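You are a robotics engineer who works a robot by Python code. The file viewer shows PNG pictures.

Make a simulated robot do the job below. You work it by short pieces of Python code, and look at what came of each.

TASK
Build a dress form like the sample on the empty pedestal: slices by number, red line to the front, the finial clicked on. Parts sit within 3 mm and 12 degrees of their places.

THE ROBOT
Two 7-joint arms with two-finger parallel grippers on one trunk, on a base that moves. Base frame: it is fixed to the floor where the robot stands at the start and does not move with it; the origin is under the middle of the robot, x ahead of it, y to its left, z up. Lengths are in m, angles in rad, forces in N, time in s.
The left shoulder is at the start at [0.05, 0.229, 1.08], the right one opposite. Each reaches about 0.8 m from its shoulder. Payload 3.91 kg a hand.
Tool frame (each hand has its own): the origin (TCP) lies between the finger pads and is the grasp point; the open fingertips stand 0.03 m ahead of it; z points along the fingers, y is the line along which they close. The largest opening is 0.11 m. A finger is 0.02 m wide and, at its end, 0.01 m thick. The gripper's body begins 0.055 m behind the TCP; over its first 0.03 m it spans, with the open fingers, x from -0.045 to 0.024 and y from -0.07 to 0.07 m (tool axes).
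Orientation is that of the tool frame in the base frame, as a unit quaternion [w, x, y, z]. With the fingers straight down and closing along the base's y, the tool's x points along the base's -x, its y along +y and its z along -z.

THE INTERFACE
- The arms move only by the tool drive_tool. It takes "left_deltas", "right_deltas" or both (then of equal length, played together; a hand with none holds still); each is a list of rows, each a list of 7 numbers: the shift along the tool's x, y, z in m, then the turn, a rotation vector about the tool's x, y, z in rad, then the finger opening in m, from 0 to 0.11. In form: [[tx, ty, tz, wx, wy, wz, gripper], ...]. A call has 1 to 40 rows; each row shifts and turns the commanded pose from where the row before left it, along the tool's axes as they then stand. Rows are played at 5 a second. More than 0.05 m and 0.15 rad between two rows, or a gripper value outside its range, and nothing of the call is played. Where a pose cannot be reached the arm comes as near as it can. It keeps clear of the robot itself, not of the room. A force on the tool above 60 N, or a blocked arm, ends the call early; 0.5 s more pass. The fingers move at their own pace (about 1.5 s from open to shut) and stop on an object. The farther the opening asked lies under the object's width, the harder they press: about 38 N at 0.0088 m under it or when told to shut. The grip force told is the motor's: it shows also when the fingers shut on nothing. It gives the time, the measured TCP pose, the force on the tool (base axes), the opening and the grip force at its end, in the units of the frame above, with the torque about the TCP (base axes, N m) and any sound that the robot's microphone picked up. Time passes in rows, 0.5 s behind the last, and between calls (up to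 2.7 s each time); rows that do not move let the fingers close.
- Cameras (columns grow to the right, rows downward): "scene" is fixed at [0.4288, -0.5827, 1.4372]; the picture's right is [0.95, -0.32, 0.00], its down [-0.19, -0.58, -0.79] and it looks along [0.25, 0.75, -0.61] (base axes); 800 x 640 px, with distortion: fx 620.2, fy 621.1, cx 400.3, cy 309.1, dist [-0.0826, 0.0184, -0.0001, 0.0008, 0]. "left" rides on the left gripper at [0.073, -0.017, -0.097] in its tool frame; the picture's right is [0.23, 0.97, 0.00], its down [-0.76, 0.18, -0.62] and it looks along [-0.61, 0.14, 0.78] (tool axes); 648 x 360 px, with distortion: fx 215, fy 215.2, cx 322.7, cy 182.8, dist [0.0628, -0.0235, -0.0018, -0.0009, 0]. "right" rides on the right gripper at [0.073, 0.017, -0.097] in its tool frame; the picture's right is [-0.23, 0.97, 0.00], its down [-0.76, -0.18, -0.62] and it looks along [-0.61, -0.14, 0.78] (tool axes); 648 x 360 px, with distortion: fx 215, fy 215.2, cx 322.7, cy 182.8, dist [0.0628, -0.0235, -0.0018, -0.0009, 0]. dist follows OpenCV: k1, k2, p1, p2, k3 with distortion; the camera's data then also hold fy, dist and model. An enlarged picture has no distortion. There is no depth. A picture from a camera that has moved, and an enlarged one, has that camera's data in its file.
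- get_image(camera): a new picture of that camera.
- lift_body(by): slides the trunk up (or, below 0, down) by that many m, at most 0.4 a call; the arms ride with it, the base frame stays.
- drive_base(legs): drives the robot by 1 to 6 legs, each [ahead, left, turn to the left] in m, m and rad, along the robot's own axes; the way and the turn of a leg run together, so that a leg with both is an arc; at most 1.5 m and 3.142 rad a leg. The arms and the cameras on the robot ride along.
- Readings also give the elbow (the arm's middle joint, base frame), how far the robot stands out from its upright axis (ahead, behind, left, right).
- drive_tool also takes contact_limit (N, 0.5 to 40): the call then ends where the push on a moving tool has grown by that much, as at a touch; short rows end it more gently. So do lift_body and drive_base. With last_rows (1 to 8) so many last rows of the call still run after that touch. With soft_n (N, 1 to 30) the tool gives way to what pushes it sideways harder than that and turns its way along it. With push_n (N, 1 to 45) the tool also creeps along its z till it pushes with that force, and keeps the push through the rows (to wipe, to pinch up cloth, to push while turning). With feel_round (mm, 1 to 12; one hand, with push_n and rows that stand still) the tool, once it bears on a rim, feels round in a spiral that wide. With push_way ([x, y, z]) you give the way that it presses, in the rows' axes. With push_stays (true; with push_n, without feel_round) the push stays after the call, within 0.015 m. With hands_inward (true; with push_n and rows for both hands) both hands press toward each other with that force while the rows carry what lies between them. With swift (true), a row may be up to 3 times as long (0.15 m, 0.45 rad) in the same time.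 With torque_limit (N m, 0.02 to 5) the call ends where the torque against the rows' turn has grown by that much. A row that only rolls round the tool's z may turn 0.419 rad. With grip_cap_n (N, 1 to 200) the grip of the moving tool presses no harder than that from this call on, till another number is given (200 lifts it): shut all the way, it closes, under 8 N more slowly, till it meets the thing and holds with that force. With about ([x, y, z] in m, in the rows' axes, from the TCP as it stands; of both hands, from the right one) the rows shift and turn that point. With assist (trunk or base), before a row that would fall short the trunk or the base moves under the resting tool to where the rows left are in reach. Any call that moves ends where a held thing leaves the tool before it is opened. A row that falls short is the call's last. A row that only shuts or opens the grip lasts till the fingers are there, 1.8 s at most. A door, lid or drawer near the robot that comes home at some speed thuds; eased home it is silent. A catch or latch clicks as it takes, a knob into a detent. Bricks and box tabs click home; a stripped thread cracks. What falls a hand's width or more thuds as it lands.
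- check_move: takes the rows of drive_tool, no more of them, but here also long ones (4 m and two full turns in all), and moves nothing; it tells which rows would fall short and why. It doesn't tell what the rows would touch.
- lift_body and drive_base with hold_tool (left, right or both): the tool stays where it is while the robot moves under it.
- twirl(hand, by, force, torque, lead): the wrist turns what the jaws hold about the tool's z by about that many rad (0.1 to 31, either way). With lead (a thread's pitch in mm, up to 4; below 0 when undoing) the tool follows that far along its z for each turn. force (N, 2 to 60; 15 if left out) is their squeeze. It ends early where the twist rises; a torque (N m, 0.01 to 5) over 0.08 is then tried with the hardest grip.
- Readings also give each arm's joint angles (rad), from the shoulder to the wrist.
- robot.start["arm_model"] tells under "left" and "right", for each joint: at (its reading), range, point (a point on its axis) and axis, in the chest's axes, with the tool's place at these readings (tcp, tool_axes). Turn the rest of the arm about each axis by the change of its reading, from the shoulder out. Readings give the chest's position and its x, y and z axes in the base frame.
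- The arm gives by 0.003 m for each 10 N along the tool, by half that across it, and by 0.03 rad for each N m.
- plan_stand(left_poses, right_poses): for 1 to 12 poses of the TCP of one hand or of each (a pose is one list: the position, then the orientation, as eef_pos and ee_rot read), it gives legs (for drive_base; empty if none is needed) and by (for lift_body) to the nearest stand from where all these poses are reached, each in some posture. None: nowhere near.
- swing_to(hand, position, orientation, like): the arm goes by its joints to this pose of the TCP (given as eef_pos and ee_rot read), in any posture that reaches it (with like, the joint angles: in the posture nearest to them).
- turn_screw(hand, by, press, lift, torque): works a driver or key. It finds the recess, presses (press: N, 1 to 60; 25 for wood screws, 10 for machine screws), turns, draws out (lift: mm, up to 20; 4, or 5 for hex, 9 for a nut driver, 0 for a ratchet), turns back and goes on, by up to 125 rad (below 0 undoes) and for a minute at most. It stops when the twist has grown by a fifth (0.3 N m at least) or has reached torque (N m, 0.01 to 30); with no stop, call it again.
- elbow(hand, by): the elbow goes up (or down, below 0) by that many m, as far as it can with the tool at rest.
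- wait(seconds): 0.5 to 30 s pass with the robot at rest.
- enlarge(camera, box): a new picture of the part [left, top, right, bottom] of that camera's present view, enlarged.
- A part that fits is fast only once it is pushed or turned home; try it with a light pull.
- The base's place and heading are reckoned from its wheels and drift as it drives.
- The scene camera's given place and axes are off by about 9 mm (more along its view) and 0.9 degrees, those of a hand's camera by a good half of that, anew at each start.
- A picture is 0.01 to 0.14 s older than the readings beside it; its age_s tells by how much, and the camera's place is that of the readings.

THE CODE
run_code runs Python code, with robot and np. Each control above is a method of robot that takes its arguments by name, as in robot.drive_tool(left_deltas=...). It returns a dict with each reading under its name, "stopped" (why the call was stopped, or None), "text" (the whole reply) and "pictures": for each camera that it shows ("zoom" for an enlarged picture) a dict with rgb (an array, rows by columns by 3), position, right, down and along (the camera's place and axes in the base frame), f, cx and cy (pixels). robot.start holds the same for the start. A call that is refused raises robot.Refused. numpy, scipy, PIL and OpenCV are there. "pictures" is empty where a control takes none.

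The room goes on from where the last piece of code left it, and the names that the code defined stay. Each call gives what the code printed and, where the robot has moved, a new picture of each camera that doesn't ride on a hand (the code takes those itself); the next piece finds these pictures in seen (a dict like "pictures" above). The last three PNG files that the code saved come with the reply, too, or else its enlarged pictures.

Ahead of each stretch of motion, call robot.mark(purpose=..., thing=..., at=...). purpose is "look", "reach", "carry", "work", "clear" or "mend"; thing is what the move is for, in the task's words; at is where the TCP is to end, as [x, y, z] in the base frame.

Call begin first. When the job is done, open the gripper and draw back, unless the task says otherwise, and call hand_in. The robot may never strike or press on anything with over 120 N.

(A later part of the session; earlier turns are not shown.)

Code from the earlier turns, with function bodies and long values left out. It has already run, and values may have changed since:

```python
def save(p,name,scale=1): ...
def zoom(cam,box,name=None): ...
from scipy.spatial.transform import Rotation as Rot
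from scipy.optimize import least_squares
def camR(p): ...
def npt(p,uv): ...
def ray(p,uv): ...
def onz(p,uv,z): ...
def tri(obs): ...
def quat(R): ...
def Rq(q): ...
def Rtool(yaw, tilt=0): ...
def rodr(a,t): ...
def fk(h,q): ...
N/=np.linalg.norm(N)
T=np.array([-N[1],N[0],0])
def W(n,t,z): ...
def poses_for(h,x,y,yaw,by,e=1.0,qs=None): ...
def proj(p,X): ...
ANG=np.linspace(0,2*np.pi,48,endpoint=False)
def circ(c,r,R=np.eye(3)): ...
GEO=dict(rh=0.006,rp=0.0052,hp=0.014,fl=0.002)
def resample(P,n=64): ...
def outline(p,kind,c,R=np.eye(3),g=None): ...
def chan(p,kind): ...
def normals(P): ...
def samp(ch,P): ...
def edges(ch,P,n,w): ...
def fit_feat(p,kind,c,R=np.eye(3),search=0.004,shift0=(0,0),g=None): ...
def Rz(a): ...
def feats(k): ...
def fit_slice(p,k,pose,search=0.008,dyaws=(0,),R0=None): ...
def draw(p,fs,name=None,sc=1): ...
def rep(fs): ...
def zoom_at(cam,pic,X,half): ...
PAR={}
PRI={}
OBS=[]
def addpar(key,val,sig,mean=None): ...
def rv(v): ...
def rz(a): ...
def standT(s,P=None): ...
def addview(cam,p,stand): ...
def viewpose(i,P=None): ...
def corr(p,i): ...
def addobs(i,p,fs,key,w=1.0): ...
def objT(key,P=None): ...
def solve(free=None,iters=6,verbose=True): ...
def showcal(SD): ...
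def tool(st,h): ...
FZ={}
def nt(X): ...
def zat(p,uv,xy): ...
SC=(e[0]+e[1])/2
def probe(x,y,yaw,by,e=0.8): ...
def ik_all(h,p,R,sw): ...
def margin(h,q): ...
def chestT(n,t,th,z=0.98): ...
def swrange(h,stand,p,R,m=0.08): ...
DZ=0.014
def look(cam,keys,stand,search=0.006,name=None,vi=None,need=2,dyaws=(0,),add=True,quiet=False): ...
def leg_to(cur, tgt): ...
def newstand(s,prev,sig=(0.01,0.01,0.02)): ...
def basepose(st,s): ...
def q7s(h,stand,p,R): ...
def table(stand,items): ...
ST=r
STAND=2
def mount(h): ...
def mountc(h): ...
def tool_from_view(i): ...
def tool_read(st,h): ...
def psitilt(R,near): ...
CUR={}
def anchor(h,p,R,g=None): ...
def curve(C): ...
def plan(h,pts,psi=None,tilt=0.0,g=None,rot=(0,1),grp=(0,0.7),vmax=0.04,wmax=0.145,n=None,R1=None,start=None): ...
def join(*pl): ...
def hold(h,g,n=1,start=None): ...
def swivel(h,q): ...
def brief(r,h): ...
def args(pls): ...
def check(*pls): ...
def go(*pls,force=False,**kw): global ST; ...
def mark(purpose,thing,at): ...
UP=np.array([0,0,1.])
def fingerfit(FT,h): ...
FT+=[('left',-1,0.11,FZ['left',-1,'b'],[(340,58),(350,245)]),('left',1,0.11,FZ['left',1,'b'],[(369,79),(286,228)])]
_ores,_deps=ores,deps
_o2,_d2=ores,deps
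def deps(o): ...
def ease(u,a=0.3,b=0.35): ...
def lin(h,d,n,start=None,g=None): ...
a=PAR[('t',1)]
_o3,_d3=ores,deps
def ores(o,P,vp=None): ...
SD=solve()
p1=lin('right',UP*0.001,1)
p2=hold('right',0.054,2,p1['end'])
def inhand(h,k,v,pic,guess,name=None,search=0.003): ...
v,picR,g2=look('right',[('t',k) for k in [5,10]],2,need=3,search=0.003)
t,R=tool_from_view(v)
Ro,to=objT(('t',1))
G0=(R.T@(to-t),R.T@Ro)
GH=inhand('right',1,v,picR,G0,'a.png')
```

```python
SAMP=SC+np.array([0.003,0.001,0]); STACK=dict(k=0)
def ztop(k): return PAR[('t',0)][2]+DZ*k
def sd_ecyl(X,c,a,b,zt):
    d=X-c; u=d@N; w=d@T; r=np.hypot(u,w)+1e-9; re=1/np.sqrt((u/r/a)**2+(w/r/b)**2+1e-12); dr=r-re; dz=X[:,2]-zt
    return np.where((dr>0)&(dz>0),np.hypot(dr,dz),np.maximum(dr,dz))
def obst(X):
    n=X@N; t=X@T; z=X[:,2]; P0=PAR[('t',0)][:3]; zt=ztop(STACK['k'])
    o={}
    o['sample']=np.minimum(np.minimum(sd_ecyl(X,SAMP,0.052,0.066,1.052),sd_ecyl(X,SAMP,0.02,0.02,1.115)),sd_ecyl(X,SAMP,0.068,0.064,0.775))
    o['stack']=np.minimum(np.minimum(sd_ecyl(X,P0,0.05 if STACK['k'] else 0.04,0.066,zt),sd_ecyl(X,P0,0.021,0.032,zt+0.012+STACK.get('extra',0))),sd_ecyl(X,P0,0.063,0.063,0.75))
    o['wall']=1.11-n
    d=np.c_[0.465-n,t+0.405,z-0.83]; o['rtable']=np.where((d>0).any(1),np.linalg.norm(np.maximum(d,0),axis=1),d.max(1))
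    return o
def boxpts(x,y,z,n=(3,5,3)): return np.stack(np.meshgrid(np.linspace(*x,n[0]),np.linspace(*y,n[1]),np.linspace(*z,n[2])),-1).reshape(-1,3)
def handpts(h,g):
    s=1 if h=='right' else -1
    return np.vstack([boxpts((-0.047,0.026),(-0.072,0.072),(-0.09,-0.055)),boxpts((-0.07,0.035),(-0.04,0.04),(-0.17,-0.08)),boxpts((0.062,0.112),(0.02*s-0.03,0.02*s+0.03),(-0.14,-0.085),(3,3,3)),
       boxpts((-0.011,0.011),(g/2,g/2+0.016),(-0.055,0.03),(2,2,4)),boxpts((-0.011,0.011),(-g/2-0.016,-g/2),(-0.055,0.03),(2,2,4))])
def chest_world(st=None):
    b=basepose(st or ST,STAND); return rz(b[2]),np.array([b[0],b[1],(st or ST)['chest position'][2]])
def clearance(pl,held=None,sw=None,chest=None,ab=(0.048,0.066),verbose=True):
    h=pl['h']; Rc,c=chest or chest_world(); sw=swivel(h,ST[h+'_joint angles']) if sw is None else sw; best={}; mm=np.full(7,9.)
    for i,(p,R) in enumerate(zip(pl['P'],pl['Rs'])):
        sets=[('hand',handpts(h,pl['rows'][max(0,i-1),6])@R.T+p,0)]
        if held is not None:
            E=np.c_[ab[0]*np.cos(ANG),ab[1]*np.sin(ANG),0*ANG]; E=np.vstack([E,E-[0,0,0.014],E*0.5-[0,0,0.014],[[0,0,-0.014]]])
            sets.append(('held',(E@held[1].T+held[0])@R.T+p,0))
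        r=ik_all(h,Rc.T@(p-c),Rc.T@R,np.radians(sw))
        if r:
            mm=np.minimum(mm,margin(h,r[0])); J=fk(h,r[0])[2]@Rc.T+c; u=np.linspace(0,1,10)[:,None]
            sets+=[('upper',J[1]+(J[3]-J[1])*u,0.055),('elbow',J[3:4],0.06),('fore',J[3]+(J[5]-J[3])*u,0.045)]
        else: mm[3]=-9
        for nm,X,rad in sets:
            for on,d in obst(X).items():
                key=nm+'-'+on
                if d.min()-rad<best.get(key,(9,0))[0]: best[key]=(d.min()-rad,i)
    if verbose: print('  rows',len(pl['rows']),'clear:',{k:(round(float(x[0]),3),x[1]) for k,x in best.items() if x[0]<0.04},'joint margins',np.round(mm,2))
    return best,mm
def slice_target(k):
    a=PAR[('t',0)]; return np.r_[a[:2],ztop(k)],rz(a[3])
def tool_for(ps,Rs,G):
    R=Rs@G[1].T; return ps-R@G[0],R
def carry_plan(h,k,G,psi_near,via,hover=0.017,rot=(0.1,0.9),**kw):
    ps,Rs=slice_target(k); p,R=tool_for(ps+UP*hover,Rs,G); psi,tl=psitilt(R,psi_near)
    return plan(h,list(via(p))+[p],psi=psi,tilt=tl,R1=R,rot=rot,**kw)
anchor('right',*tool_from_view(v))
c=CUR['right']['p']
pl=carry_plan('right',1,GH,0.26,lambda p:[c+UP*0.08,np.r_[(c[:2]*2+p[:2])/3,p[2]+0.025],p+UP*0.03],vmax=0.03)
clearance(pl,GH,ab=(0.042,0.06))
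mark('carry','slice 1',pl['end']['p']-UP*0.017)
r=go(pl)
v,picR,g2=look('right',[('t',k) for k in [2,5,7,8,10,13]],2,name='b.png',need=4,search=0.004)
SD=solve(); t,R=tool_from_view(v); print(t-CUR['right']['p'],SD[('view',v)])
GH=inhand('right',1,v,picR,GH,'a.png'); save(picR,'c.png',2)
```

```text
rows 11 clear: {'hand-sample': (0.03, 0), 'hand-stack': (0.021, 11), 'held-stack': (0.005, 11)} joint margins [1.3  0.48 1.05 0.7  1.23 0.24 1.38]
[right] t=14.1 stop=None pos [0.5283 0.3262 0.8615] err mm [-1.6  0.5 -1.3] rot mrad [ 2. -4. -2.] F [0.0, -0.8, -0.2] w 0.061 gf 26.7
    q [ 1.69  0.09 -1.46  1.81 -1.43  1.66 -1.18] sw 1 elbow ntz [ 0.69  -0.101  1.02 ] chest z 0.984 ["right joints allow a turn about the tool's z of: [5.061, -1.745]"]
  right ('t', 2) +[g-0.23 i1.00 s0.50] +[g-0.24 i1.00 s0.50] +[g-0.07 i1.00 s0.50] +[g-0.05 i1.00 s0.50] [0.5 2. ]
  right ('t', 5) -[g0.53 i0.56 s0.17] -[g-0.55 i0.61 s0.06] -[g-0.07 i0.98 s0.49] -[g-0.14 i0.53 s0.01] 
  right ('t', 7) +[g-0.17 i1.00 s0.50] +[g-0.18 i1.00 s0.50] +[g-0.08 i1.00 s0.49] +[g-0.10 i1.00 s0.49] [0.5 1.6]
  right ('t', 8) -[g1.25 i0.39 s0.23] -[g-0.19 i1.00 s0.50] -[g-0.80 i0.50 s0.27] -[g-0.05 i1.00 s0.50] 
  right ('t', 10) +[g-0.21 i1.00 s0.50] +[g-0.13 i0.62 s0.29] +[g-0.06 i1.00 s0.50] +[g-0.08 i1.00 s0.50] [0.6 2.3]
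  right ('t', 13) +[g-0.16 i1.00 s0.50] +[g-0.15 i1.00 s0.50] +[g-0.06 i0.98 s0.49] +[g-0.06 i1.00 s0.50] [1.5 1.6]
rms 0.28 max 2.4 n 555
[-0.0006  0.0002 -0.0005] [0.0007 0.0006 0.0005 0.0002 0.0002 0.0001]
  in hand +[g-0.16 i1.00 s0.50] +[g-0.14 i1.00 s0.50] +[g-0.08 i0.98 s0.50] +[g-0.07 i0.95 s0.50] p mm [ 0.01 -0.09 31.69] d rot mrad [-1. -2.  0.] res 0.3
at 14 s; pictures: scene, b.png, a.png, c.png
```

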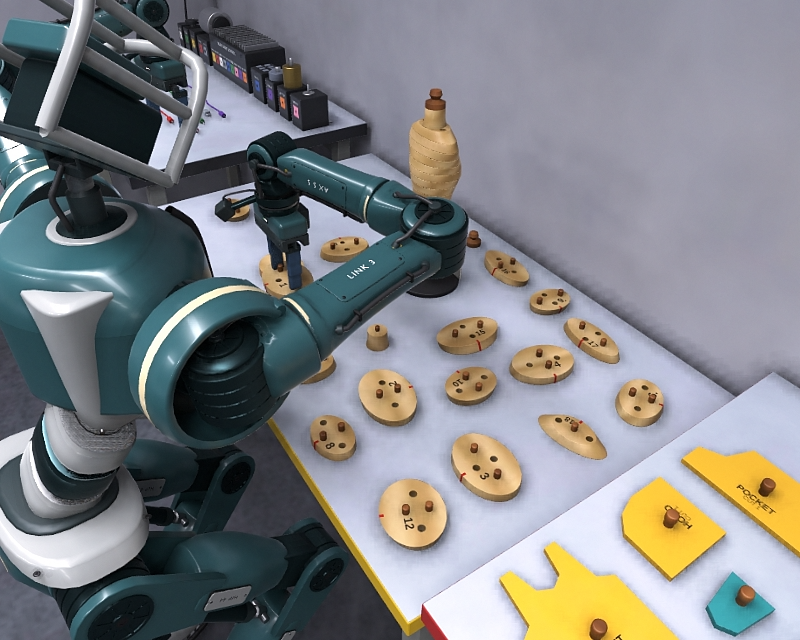

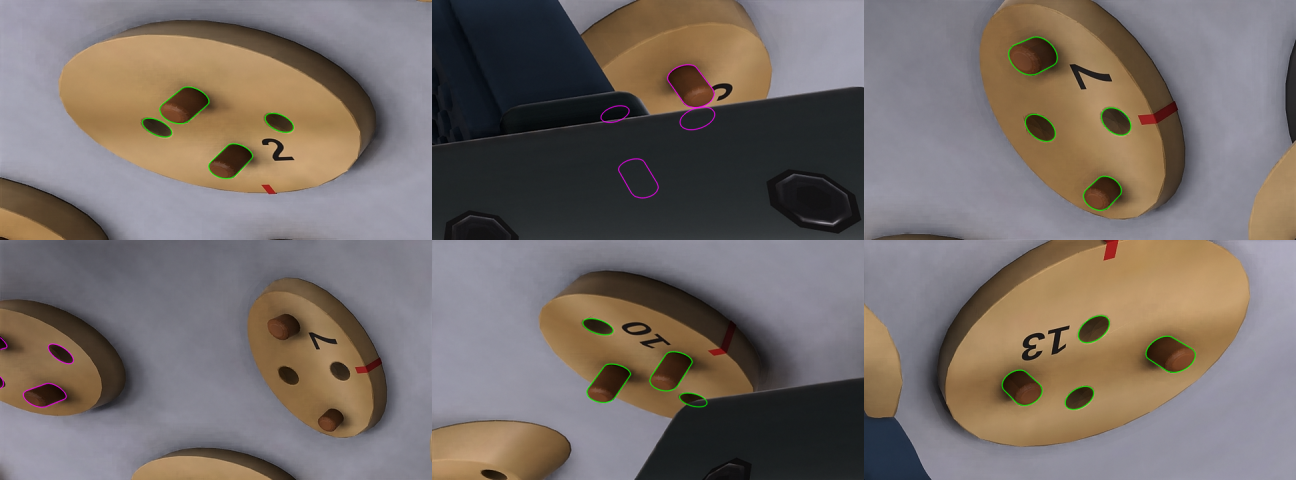

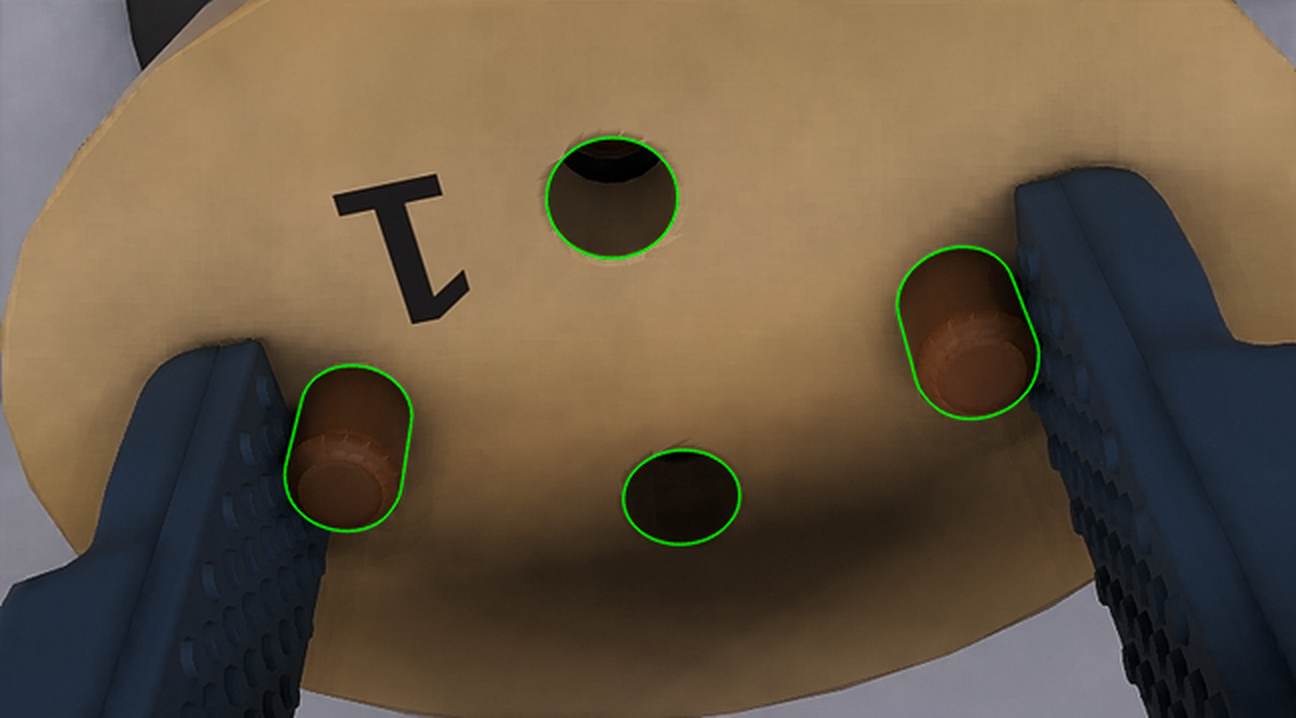

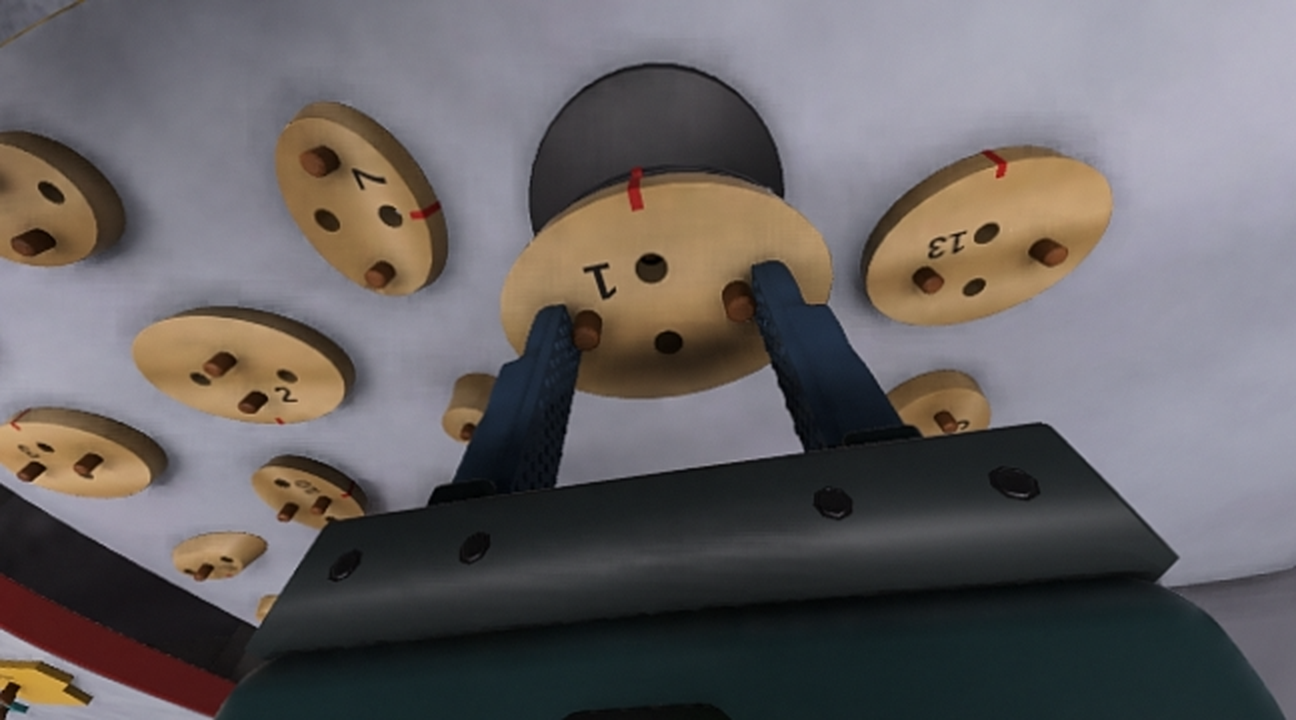

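```python
def seat_plan(h,k,G,over=0.002):
    ps,Rs=slice_target(k); p,R=tool_for(ps,Rs,G); psi,tl=psitilt(R,CUR[h]['psi'])
    print('  trim mm',np.round((p-CUR[h]['p'])*1e3,2),'mrad',np.round(Rot.from_matrix(R@CUR[h]['R'].T).as_rotvec()*1e3,1))
    p1=plan(h,[p+UP*0.0145],psi=psi,tilt=tl,R1=R,n=1); p2=lin(h,-UP*0.0045,3,p1['end']); p3=lin(h,-UP*0.007,3,p2['end']); p4=lin(h,-UP*(0.003+over),4,p3['end'])
    return join(p1,p2,p3,p4)
anchor('right',*tool_from_view(v))
r=go(seat_plan('right',1,GH),contact_limit=5)
v,picR,g2=look('right',[('t',k) for k in [2,7,10,13]],2,need=4,search=0.004)
SD=solve(); t,R=tool_from_view(v)
GH=inhand('right',1,v,picR,GH,'a.png'); print('slice at',(t+R@GH[0]-slice_target(1)[0])*1e3)
```

```text
trim mm [  0.69  -0.14 -16.3 ] mrad [-2.1  5.1  4.4]
[right] t=16.9 stop=stopped in row 11 (right hand): the force on the tool changed by as much as was asked; the commanded pose now lies on the row's line, as far along as the tool got pos [0.5307 0.3263 0.8452] err mm [0.7 0.7 1.2] rot mrad [ 4.  0. -3.] F [1.5, -0.8, 0.4] w 0.061 gf 26.6
    q [ 1.66  0.1  -1.48  1.82 -1.46  1.64 -1.18] sw 0 elbow ntz [ 0.693 -0.103  1.013] chest z 0.984 ["right joints allow a turn about the tool's z of: [5.061, -1.745]", "stopped in row 11 (right hand): the force on the tool changed by as much as was asked; the commanded pose now lies on the row's line, as far along as the tool got"]
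  right ('t', 2) +[g-0.21 i1.00 s0.50] +[g-0.23 i1.00 s0.50] +[g-0.05 i1.00 s0.50] +[g-0.03 i1.00 s0.50] [-1.2 -0.1]
  right ('t', 7) +[g-0.16 i1.00 s0.50] +[g-0.15 i1.00 s0.50] +[g-0.05 i1.00 s0.50] +[g-0.07 i1.00 s0.49] [-0.9 -0.5]
  right ('t', 10) -[g-0.21 i1.00 s0.50] -[g0.34 i0.45 s0.16] -[g-0.06 i0.98 s0.49] -[g-0.07 i1.00 s0.50] 
  right ('t', 13) +[g-0.16 i1.00 s0.50] +[g-0.15 i1.00 s0.50] +[g-0.09 i1.00 s0.50] +[g-0.10 i1.00 s0.50] [-0.  -0.5]
rms 0.28 max 2.4 n 579
  in hand +[g-0.16 i1.00 s0.50] +[g-0.16 i1.00 s0.50] +[g-0.08 i1.00 s0.50] +[g-0.07 i0.97 s0.50] p mm [ 0.04 -0.08 31.63] d rot mrad [-0. -0. -0.] res 0.2
slice at [-0.1424  0.2228 -0.0315]
at 17 s; pictures: scene, a.png
```

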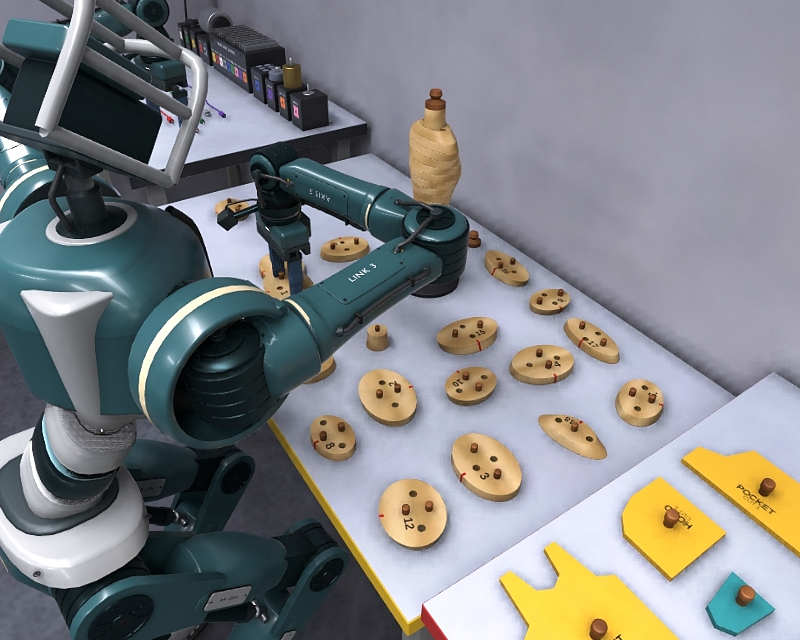

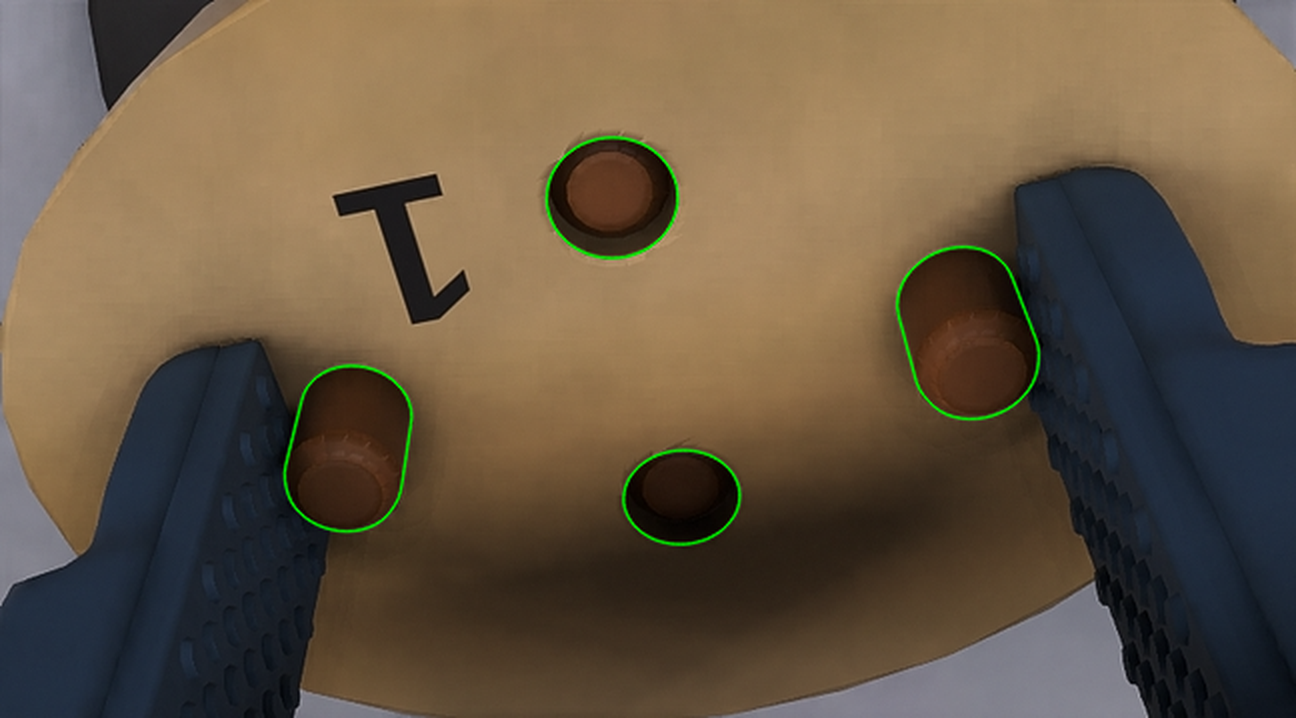

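```python
def span(k): return 0.010 if k==18 else (0.062 if k%2 else 0.040)
ONTABLE=set(range(1,19)); ONTABLE.discard(1)
def slice_target(k):
    a=PAR.get(('s',k-1),PAR[('t',0)]); return np.r_[a[:2],a[2]+DZ if (k==1 or ('s',k-1) in PAR) else ztop(k)],rz(a[3])
def visible(h,keys,t,R,g):
    pm,Rm=mountc(h); out=[]
    for key in keys:
        X=R.T@(PAR[key][:3]-t); c=(X-pm)@Rm
        if c[2]<0.05: continue
        if abs(c[0]/c[2])<1.33 and abs(c[1]/c[2])<0.72 and np.linalg.norm(c)<0.6:
            d=X-pm; xb=pm[0]+d[0]*(-0.055-pm[2])/d[2]
            if xb>0.026: out.append((np.linalg.norm(c),key))
    return [k for _,k in sorted(out)]
def locate(h,extra=(),name=None,search=0.004,nmax=7,full=False,quiet=True):
    t,R=tool_read(ST,h); keys=list(extra)+visible(h,[('t',k) for k in ONTABLE],t,R,0)[:nmax]
    v,pic,got=look(h,keys,STAND,name=name,need=4,search=search,quiet=quiet)
    used=[k[1] if k[0]=='t' else k for k,(p,fs) in got.items() if any(f['good'] for f in fs)]
    SD=solve(verbose=False) if full else solve(free=[('view',v)]+list(extra),verbose=False)
    rs=[ores(o,PAR) for o in OBS if o['v']==v]; t,R=tool_from_view(v)
    print('  located by',used,'max res %.1f'%(np.abs(np.concatenate(rs)).max() if rs else -1),'vs cmd mm',np.round((t-CUR[h]['p'])*1e3,1),'mrad',np.round(Rot.from_matrix(R@CUR[h]['R'].T).as_rotvec()*1e3,0),'sd',np.round(SD[('view',v)][3:]*1e3,2))
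    anchor(h,t,R); return v,pic
def release(h,k,name='a.png',rise=0.03):
    ps,Rs=slice_target(k); c=CUR[h]
    p1=hold(h,span(k)+0.014); p2=plan(h,[c['p']+UP*rise],tilt=c['tilt'],R1=c['R'],start=p1['end'],n=4)
    mark('clear','slice %d'%k,p2['end']['p']); go(join(p1,p2))
    addpar(('s',k),np.r_[ps,np.arctan2(Rs[1,0],Rs[0,0])],[0.0006,0.0006,0.0005,0.02]); STACK['k']=k
    v,pic=locate(h,[('s',k)],name=name,full=True)
    a=PAR[('s',k)]; b=PAR[('t',0)]; print('  slice %d on stack: mm'%k,np.round((a[:3]-np.r_[b[:2],ztop(k)])*1e3,2),'deg %.1f'%np.degrees((a[3]-b[3]+np.pi)%(2*np.pi)-np.pi))
    return v,pic
GZ=0.0322
def grasp_pose(k,psi_near,tilt=0.0):
    a=PAR[('t',k)]; base=a[3]+(0 if k%2 else np.pi/2); psi=base+np.pi*round((psi_near-base)/np.pi)
    return a[:3]+UP*GZ,psi
def reach_plan(h,k,psi_near,via=None,rot=(0.05,0.8),**kw):
    p,psi=grasp_pose(k,np.radians(psi_near)); c=CUR[h]['p']; top=p+UP*0.022
    pts=via(p) if via else [np.r_[c[:2]*0.75+p[:2]*0.25,c[2]+0.01],np.r_[p[:2],max(c[2]-0.02,p[2]+0.07)]]
    return plan(h,list(pts)+[top+UP*0.015,top,p],psi=psi,g=span(k)+0.018,rot=rot,**kw)
def grasp(h,k,pl,name='b.png'):
    mark('reach','slice %d'%k,pl['end']['p'])
    p2=hold(h,pl['end']['g'],1,pl['end']); p3=hold(h,span(k)-0.008,1,p2['end'])
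    go(join(pl,p2,p3)); ONTABLE.discard(k)
    v,pic=locate(h); t,R=tool_from_view(v); Ro,to=objT(('t',k))
    return inhand(h,k,v,pic,(R.T@(to-t),R.T@Ro),name,search=0.004)
anchor('right',*tool_from_view(v))
release('right',1)
pl=reach_plan('right',2,-85); clearance(pl); print(check(pl))
```

```text
[right] t=18.6 stop=None pos [0.5306 0.3268 0.875 ] err mm [ 0.7  1.  -0.9] rot mrad [ 1. -1.  2.] F [0.9, -0.5, -0.2] w 0.0758 gf 0.0
    q [ 1.7   0.09 -1.43  1.8  -1.4   1.68 -1.19] sw 0 elbow ntz [ 0.692 -0.105  1.029] chest z 0.984 ["right joints allow a turn about the tool's z of: [5.061, -1.745]"]
  located by [('s', 1), 7, 13, 2, 10, 3] max res 0.6 vs cmd mm [-0.1  0.2  0.3] mrad [0. 1. 1.] sd [0.19 0.18 0.13]
  slice 1 on stack: mm [-0.15  0.1  -0.05] deg -0.3
  rows 20 clear: {'hand-stack': (0.021, 2)} joint margins [1.23 0.49 0.97 0.12 1.27 0.32 1.81]
every row is in reach
at 19 s; pictures: scene, a.png
```

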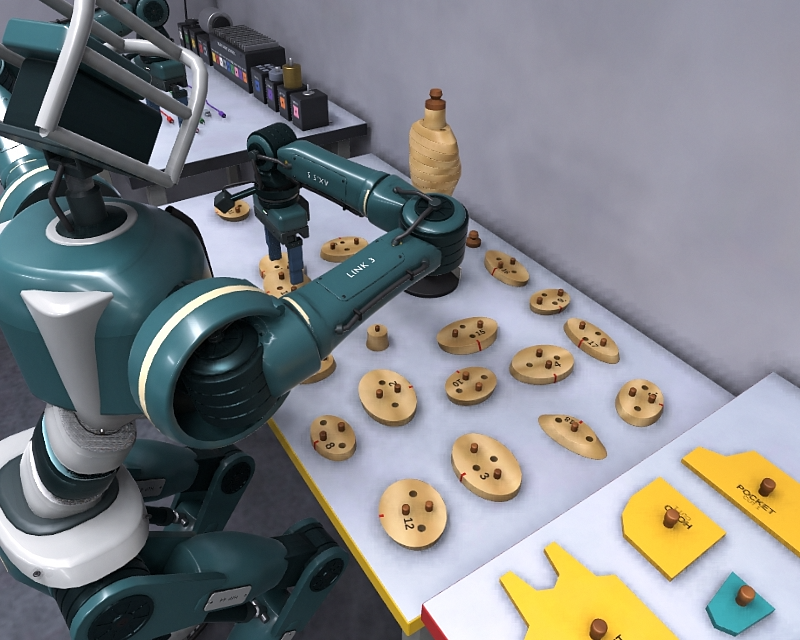

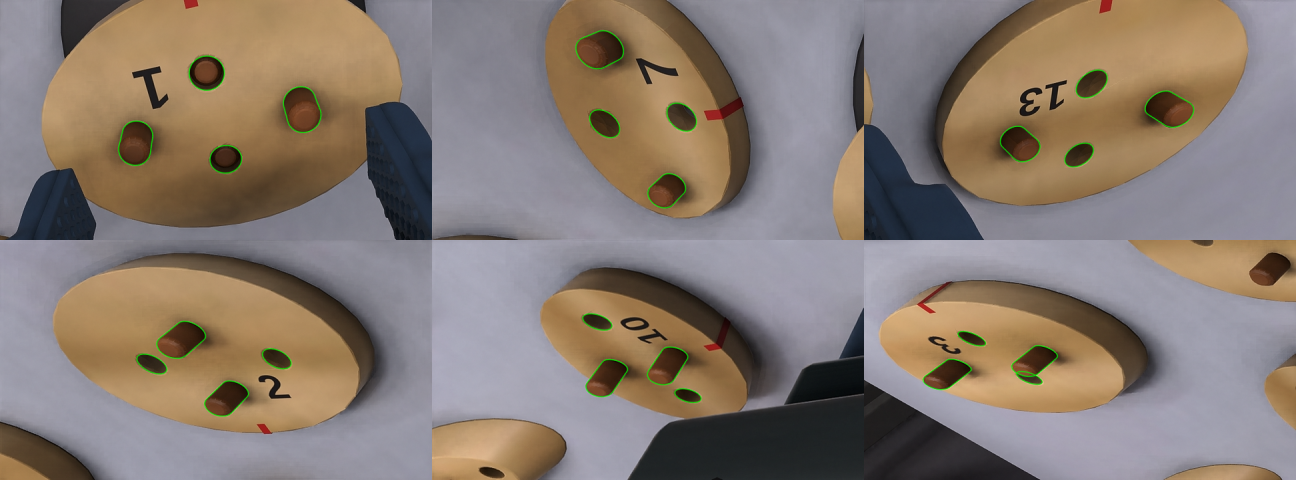

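```python
def check_seq(pl,nmax=38):
    P,Rs=pl['P'],pl['Rs']; ix=np.unique(np.round(np.linspace(0,len(P)-1,min(nmax,len(P)-1)+1)).astype(int))
    rows=[[float(x) for x in np.r_[Rs[i].T@(P[j]-P[i]),Rot.from_matrix(Rs[i].T@Rs[j]).as_rotvec(),0.05]] for i,j in zip(ix[:-1],ix[1:])]
    return robot.check_move(**{pl['h']+'_deltas':rows})['text']
def ideal_G(k,pl):
    Ro,to=objT(('t',k)); e=pl['end']; return (e['R'].T@(to-e['p']),e['R'].T@Ro)
def std_carry(h,k,G,psi_deg,start=None,mid=None,rot=(0.12,0.88),**kw):
    c=(start or CUR[h])['p']
    def via(p):
        zt=max(p[2]+0.03,c[2]+0.07)
        m=[np.r_[c[:2],c[2]+0.07],np.r_[c[:2]*0.85+p[:2]*0.15,c[2]*0.25+zt*0.75]] if mid is None else mid(c,p,zt)
        return m+[np.r_[c[:2]*0.35+p[:2]*0.65 if mid is None else m[-1][:2]*0.4+p[:2]*0.6,zt],p+UP*0.022]
    return carry_plan(h,k,G,np.radians(psi_deg),via,start=start,rot=rot,**kw)
pc_=std_carry('right',2,ideal_G(2,pl),105,start=pl['end']); clearance(pc_,ideal_G(2,pl))
t=check_seq(join(pl,pc_)); print(t)
if t=='every row is in reach': GH=grasp('right',2,pl)
```

```text
rows 37 clear: {'hand-stack': (0.023, 37), 'held-stack': (0.005, 37)} joint margins [1.19 0.49 0.97 0.12 1.27 0.29 0.25]
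every row is in reach
[right] t=23.8 stop=None pos [0.6389 0.0817 0.7849] err mm [ 2.9  0.6 -1.6] rot mrad [0. 0. 2.] F [0.1, -0.2, 0.8] w 0.0387 gf 30.1
    q [ 1.56  1.07 -1.59  2.39 -1.6   1.56  0.14] sw 0 elbow ntz [ 0.61  -0.383  0.982] chest z 0.984 ["right joints allow a turn about the tool's z of: [2.793, -3.142]"]
  located by [10, 8] max res 0.9 vs cmd mm [ 1.4 -0.3  0.5] mrad [ 0. -2.  3.] sd [0.17 0.14 0.05]
  in hand -[g-0.03 i0.80 s0.47] +[g-0.09 i1.00 s0.50] +[g-0.04 i1.00 s0.50] +[g-0.10 i0.97 s0.45] p mm [-0.09 -0.19 33.65] d rot mrad [ 3. -9.  4.] res 0.1
at 24 s; pictures: scene, b.png
```

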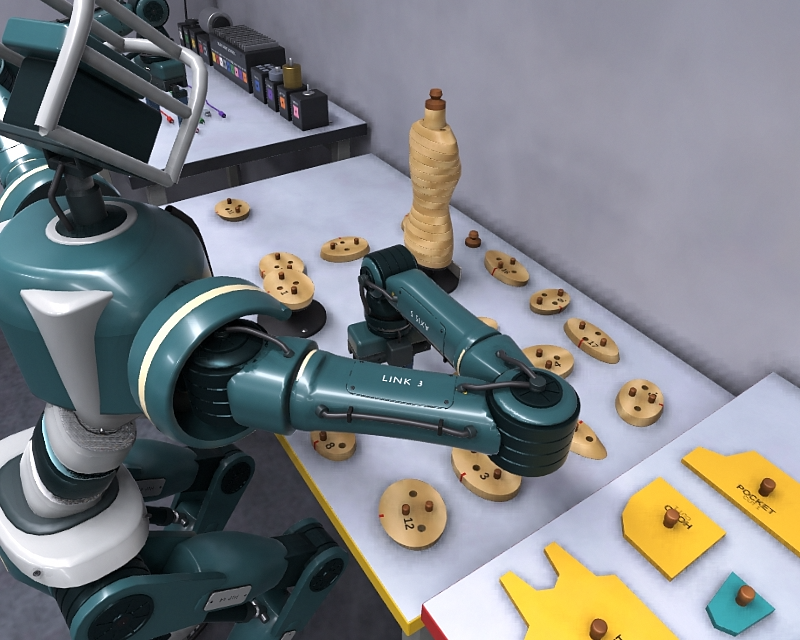

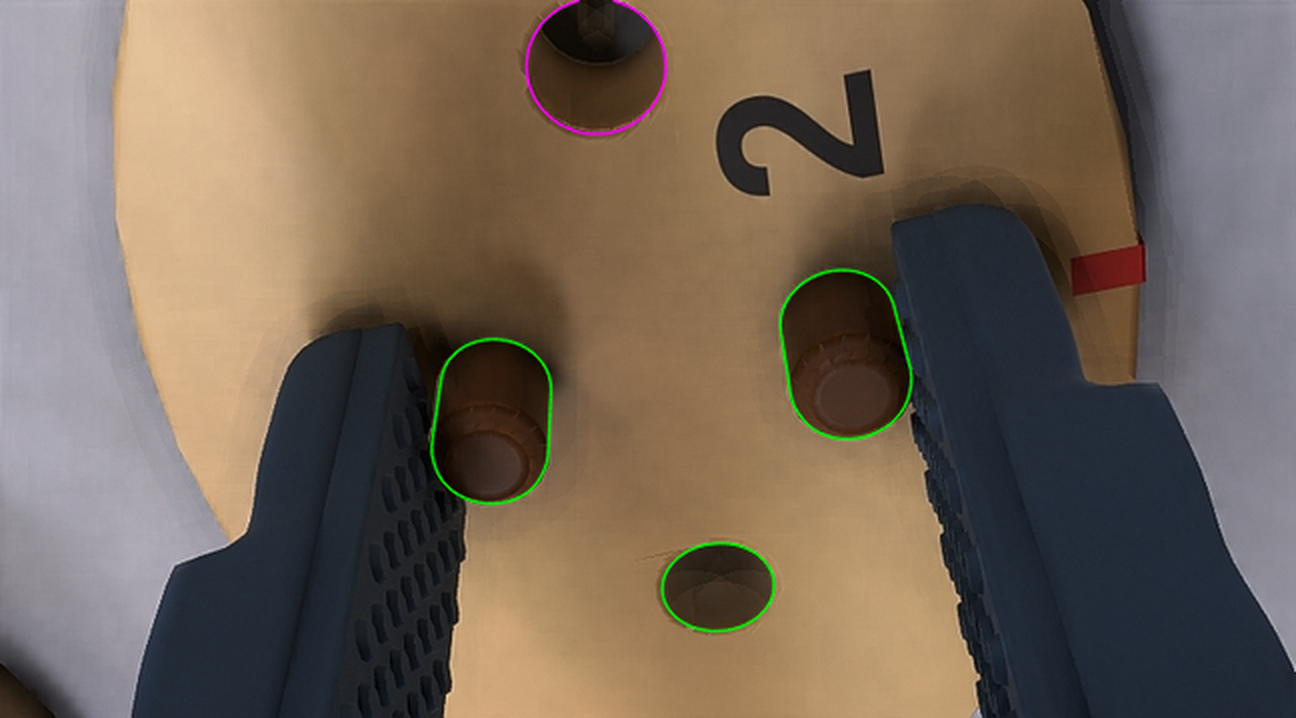

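```python
def plan(h,pts,psi=None,tilt=0.0,g=None,rot=(0,0),grp=(0,0.7),vmax=0.04,wmax=0.147,n=None,R1=None,start=None,ramp=(4,6)):
    """rot: rows left free of turning at the start and at the end"""
    c=start or CUR[h]; psi=c['psi'] if psi is None else psi; g=c['g'] if g is None else g
    f,L=curve([c['p']]+list(pts)); e0=Rot.from_matrix(Rtool(c['psi'],c['tilt']).T@c['R']).as_rotvec()
    e1=np.zeros(3) if R1 is None else Rot.from_matrix(Rtool(psi,tilt).T@R1).as_rotvec()
    for m in ([n] if n else range(max(2,sum(rot)+2),120)):
        i=np.arange(m+1); u=i/m; P=f(ease(u,min(0.4,ramp[0]/m),min(0.5,ramp[1]/m))); mr=m-sum(rot); w=ease((i-rot[0])/mr,min(0.4,3/mr),min(0.4,3/mr)); gg=c['g']+(g-c['g'])*np.clip((u-grp[0])/(grp[1]-grp[0]),0,1)
        Rs=[Rtool(c['psi']+(psi-c['psi'])*x,c['tilt']+(tilt-c['tilt'])*x)@rv(e0*(1-x)+e1*x) for x in w]
        A=np.array([np.r_[Rs[i].T@(P[i+1]-P[i]),Rot.from_matrix(Rs[i].T@Rs[i+1]).as_rotvec(),gg[i+1]] for i in range(m)])
        if np.linalg.norm(A[:,:3],axis=1).max()<=vmax and np.linalg.norm(A[:,3:6],axis=1).max()<=wmax and (n or m>=min(8,2+L/0.012)): break
    return dict(h=h,rows=A,P=P,Rs=Rs,end=dict(p=P[-1],R=Rs[-1],psi=psi,tilt=tilt,g=g))
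def reach_plan(h,k,psi_near,via=None,rot=(0,4),**kw):
    p,psi=grasp_pose(k,np.radians(psi_near)); c=(kw.get('start') or CUR[h])['p']; top=p+UP*0.022
    pts=via(p) if via else [np.r_[c[:2]*0.6+p[:2]*0.4,c[2]+0.012],np.r_[p[:2],max(c[2]-0.03,p[2]+0.07)]]
    return plan(h,list(pts)+[top+UP*0.015,top,p],psi=psi,g=span(k)+0.018,rot=rot,**kw)
def std_carry(h,k,G,psi_deg,start=None,mid=None,rot=(3,1),**kw):
    c=(start or CUR[h])['p']
    def via(p):
        zt=max(p[2]+0.028,c[2]+0.07)
        m=[np.r_[c[:2],c[2]+0.07],np.r_[c[:2]*0.85+p[:2]*0.15,c[2]*0.15+zt*0.85]] if mid is None else mid(c,p,zt)
        return m+[np.r_[c[:2]*0.35+p[:2]*0.65 if mid is None else m[-1][:2]*0.4+p[:2]*0.6,zt],p+UP*0.02]
    return carry_plan(h,k,G,np.radians(psi_deg),via,start=start,rot=rot,**kw)
import inspect
def inhand(h,k,v,pic,guess,name=None,search=0.003):
    t,R=tool_from_view(v); pc=corr(pic,v); pg=t+R@guess[0]; Rg=R@guess[1]
    p=corr(zoom_at(h,pc,pg,80 if k%2 else 98),v); pos,Rc=viewpose(v); F=feats(k)
    for it in range(2):
        fs=fit_slice(p,k,np.r_[pg,0],search if it==0 else 0.001,R0=Rg); g=[f for f in fs if f['good'] and f['inl']>0.7]
        if len(g)<2:
            draw(p,fs,'fail.png',2); raise RuntimeError('held slice not found '+rep(fs))
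        loc=np.array([F[f['j']][1]+[0,0,0 if f['kind']=='hole' else GEO['hp']/2] for f in g]); n=npt(p,[f['uv'] for f in g])[:,:2]
        w=np.array([1 if f['kind']=='hole' else 0.6 for f in g])[:,None]
        def res(x):
            c=(loc@(rv(x[3:])@Rg).T+pg+x[:3]-pos)@Rc
            return np.r_[(w*(c[:,:2]/c[:,2:]-n)/0.0004).ravel(),x[:2]/0.005,x[2]/0.002,x[3:5]/0.01,x[5]/0.1]
        s=least_squares(res,np.zeros(6)); pg=pg+s.x[:3]; Rg=rv(s.x[3:])@Rg
    if name: draw(p,fs,name,1)
    ph,Rh=R.T@(pg-t),R.T@Rg
    print('  in hand',''.join('+' if f in g else '-' for f in map(id,fs)) if 0 else len(g),'feats, p mm',np.round(ph*1e3,2),'d rot mrad',np.round(Rot.from_matrix(Rh@guess[1].T).as_rotvec()*1e3,0),'res',np.round(np.abs(s.fun[:-6]).max(),1))
    return ph,Rh
def carry(h,k,G,pl,name=None):
    mark('carry','slice %d'%k,pl['end']['p']-UP*0.017); r=go(pl)
    if r['stopped']: raise RuntimeError(r['stopped'])
    v,pic=locate(h,full=True); return inhand(h,k,v,pic,G,name)
def seat(h,k,G,name='c.png'):
    r=go(seat_plan(h,k,G),contact_limit=5)
    v,pic=locate(h); G=inhand(h,k,v,pic,G,name); t,R=tool_from_view(v); d=(t+R@G[0]-slice_target(k)[0])*1e3; print('  slice vs place mm',np.round(d,2))
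    return G,d
v,pic=locate('right',full=True); GH=inhand('right',2,v,pic,GH)
pl=std_carry('right',2,GH,105); clearance(pl,GH)
GH=carry('right',2,GH,pl,'a.png')
```

```text
located by [10, 8] max res 0.9 vs cmd mm [0.  1.1 0.4] mrad [ 1. -0.  1.] sd [0.23 0.2  0.17]
  in hand 4 feats, p mm [-0.49  0.04 33.84] d rot mrad [ 2.  0. -2.] res 1.2
  rows 30 clear: {'hand-stack': (0.023, 30), 'held-stack': (0.005, 30)} joint margins [1.18 0.49 0.98 0.12 1.27 0.29 0.24]
[right] t=30.1 stop=None pos [0.5302 0.3255 0.8759] err mm [-0.2 -0.1 -2.9] rot mrad [-2.  2.  4.] F [0.3, -0.1, -1.7] w 0.0387 gf 30.0
    q [ 1.66  0.08 -1.4   1.79 -1.43  1.74 -2.76] sw -3 elbow ntz [ 0.691 -0.097  1.018] chest z 0.985 ["right joints allow a turn about the tool's z of: [6.283, -0.175]"]
  located by [13, 5, 14] max res 0.6 vs cmd mm [ 0.1 -0.2 -1.3] mrad [-5.  0.  4.] sd [0.22 0.24 0.25]
  in hand 4 feats, p mm [-0.34  0.18 33.71] d rot mrad [-5.  4. -2.] res 0.1
at 30 s; pictures: scene, a.png
```

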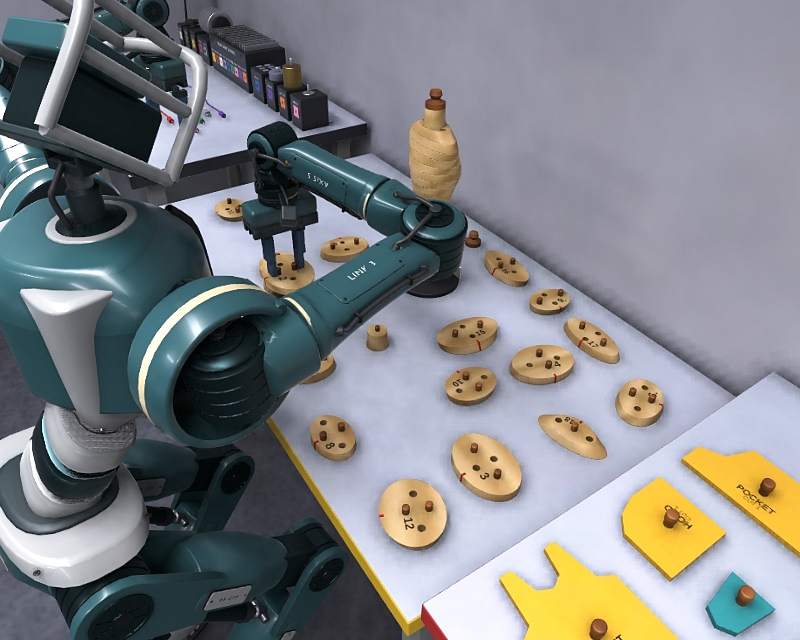

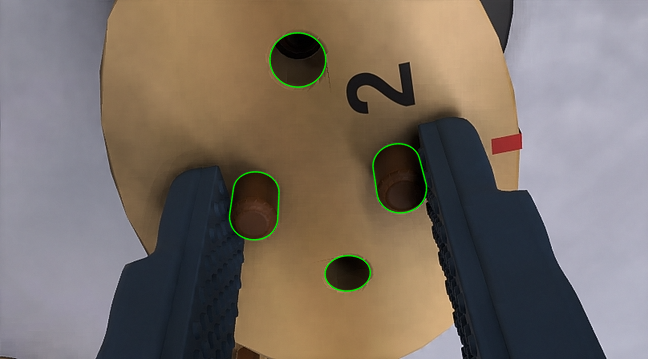

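```python
def seated(d): return abs(d[2])<1.2 and np.hypot(d[0],d[1])<1.5
GH,d=seat('right',2,GH)
if seated(d):
    release('right',2)
    pl=reach_plan('right',3,13); clearance(pl)
    G_=ideal_G(3,pl); pc_=std_carry('right',3,G_,15,start=pl['end']); clearance(pc_,G_); print(check_seq(join(pl,pc_)))
```

```text
trim mm [ -0.19   0.28 -15.77] mrad [ 9.7 -4.6 -5.3]
[right] t=32.6 stop=None pos [0.5299 0.3243 0.8599] err mm [-0.3 -1.3  0.1] rot mrad [ 2. -1. -2.] F [-0.5, 0.3, 2.5] w 0.0387 gf 30.1
    q [ 1.64  0.08 -1.42  1.81 -1.47  1.7  -2.75] sw -3 elbow ntz [ 0.692 -0.102  1.01 ] chest z 0.985 ["right joints allow a turn about the tool's z of: [6.283, -0.175]"]
  located by [5, 14] max res 0.7 vs cmd mm [-0.4 -0.2  1.2] mrad [ 1. -0. -4.] sd [0.19 0.23 0.27]
  in hand 4 feats, p mm [-0.26  0.18 33.6 ] d rot mrad [-2.  1.  1.] res 0.4
  slice vs place mm [-0.33 -0.22 -0.7 ]
[right] t=34.1 stop=None pos [0.5299 0.3251 0.8879] err mm [ 0.  -0.3 -3.1] rot mrad [ 1. -1.  2.] F [0.8, -0.3, -0.6] w 0.0536 gf 0.1
    q [ 1.68  0.08 -1.37  1.79 -1.41  1.75 -2.75] sw -3 elbow ntz [ 0.691 -0.098  1.026] chest z 0.985 ["right joints allow a turn about the tool's z of: [6.283, -0.175]"]
  located by [('s', 2), 13, 14] max res 0.4 vs cmd mm [ 0.2 -0.  -1.1] mrad [ 0.  1. -0.] sd [0.21 0.23 0.24]
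  slice 2 on stack: mm [-0.46 -0.19 -0.12] deg -0.6
  rows 18 clear: {'hand-stack': (0.021, 0)} joint margins [-0.87  0.48 -0.16  0.19  1.25  0.25  0.25]
  rows 18 clear: {'hand-stack': (0.024, 18), 'held-stack': (0.005, 18)} joint margins [-1.95  0.48 -0.38  0.22  1.25  0.23  0.69]
every row is in reach
at 34 s; pictures: scene, c.png, a.png
```

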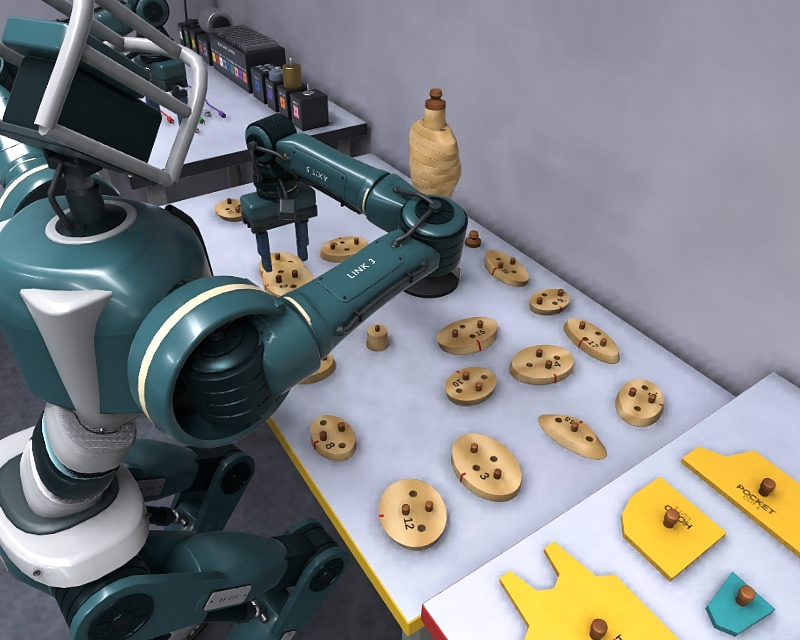

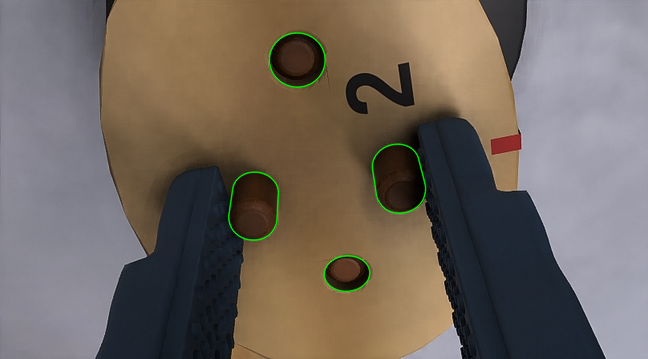

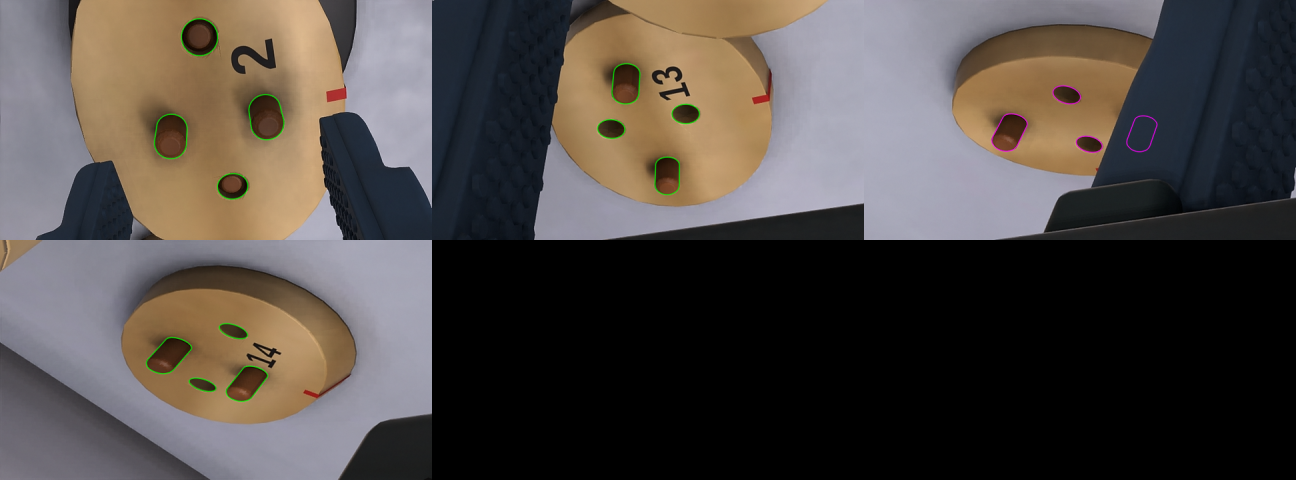

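```python
def slice_target(k):
    b=PAR[('t',0)]; a=PAR.get(('s',k-1),b); d=b[:2]-a[:2]; d*=min(1,0.00025/(np.linalg.norm(d)+1e-9)); dy=(b[3]-a[3]+np.pi)%(2*np.pi)-np.pi
    return np.r_[a[:2]+d,a[2]+DZ if (k==1 or ('s',k-1) in PAR) else ztop(k)],rz(a[3]+np.clip(dy,-0.006,0.006))
GH=grasp('right',3,pl)
pl=std_carry('right',3,GH,15); clearance(pl,GH)
GH=carry('right',3,GH,pl,'a.png')
```

```text
[right] t=38.7 stop=None pos [ 0.7238 -0.0864  0.7841] err mm [ 1.3 -0.  -2.3] rot mrad [ 2. -4.  4.] F [0.7, 0.3, -0.3] w 0.0609 gf 26.2
    q [ 1.38  1.65 -1.41  2.22 -1.58  1.53 -2.32] sw 2 elbow ntz [ 0.457 -0.468  0.986] chest z 0.981 ["right joints allow a turn about the tool's z of: [5.236, -0.698]"]
  located by [] max res -1.0 vs cmd mm [ 0.1  0.3 -0. ] mrad [ 2. -3.  3.] sd [0.3 0.3 0.3]
  in hand 4 feats, p mm [ 0.42  0.17 32.2 ] d rot mrad [-1. -0.  1.] res 0.1
  rows 18 clear: {'hand-stack': (0.021, 18), 'held-stack': (0.005, 18)} joint margins [-1.83  0.49 -0.53  0.22  1.29  0.29  0.69]
[right] t=42.6 stop=None pos [0.5324 0.3258 0.8894] err mm [ 2.1  0.3 -1.8] rot mrad [-1.  1. -3.] F [1.1, -0.1, -0.8] w 0.0609 gf 26.8
    q [ 1.76  0.09 -1.44  1.78 -1.35  1.67 -1.21] sw 3 elbow ntz [ 0.689 -0.103  1.047] chest z 0.985 ["right joints allow a turn about the tool's z of: [5.061, -1.745]"]
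  located by [7, 13, 8, 10] max res 0.7 vs cmd mm [ 1.7  0.9 -0.3] mrad [-1.  3. -3.] sd [0.18 0.16 0.12]
  in hand 4 feats, p mm [ 0.38  0.23 32.06] d rot mrad [-0. -2. -0.] res 0.2
at 43 s; pictures: scene, b.png, a.png
```

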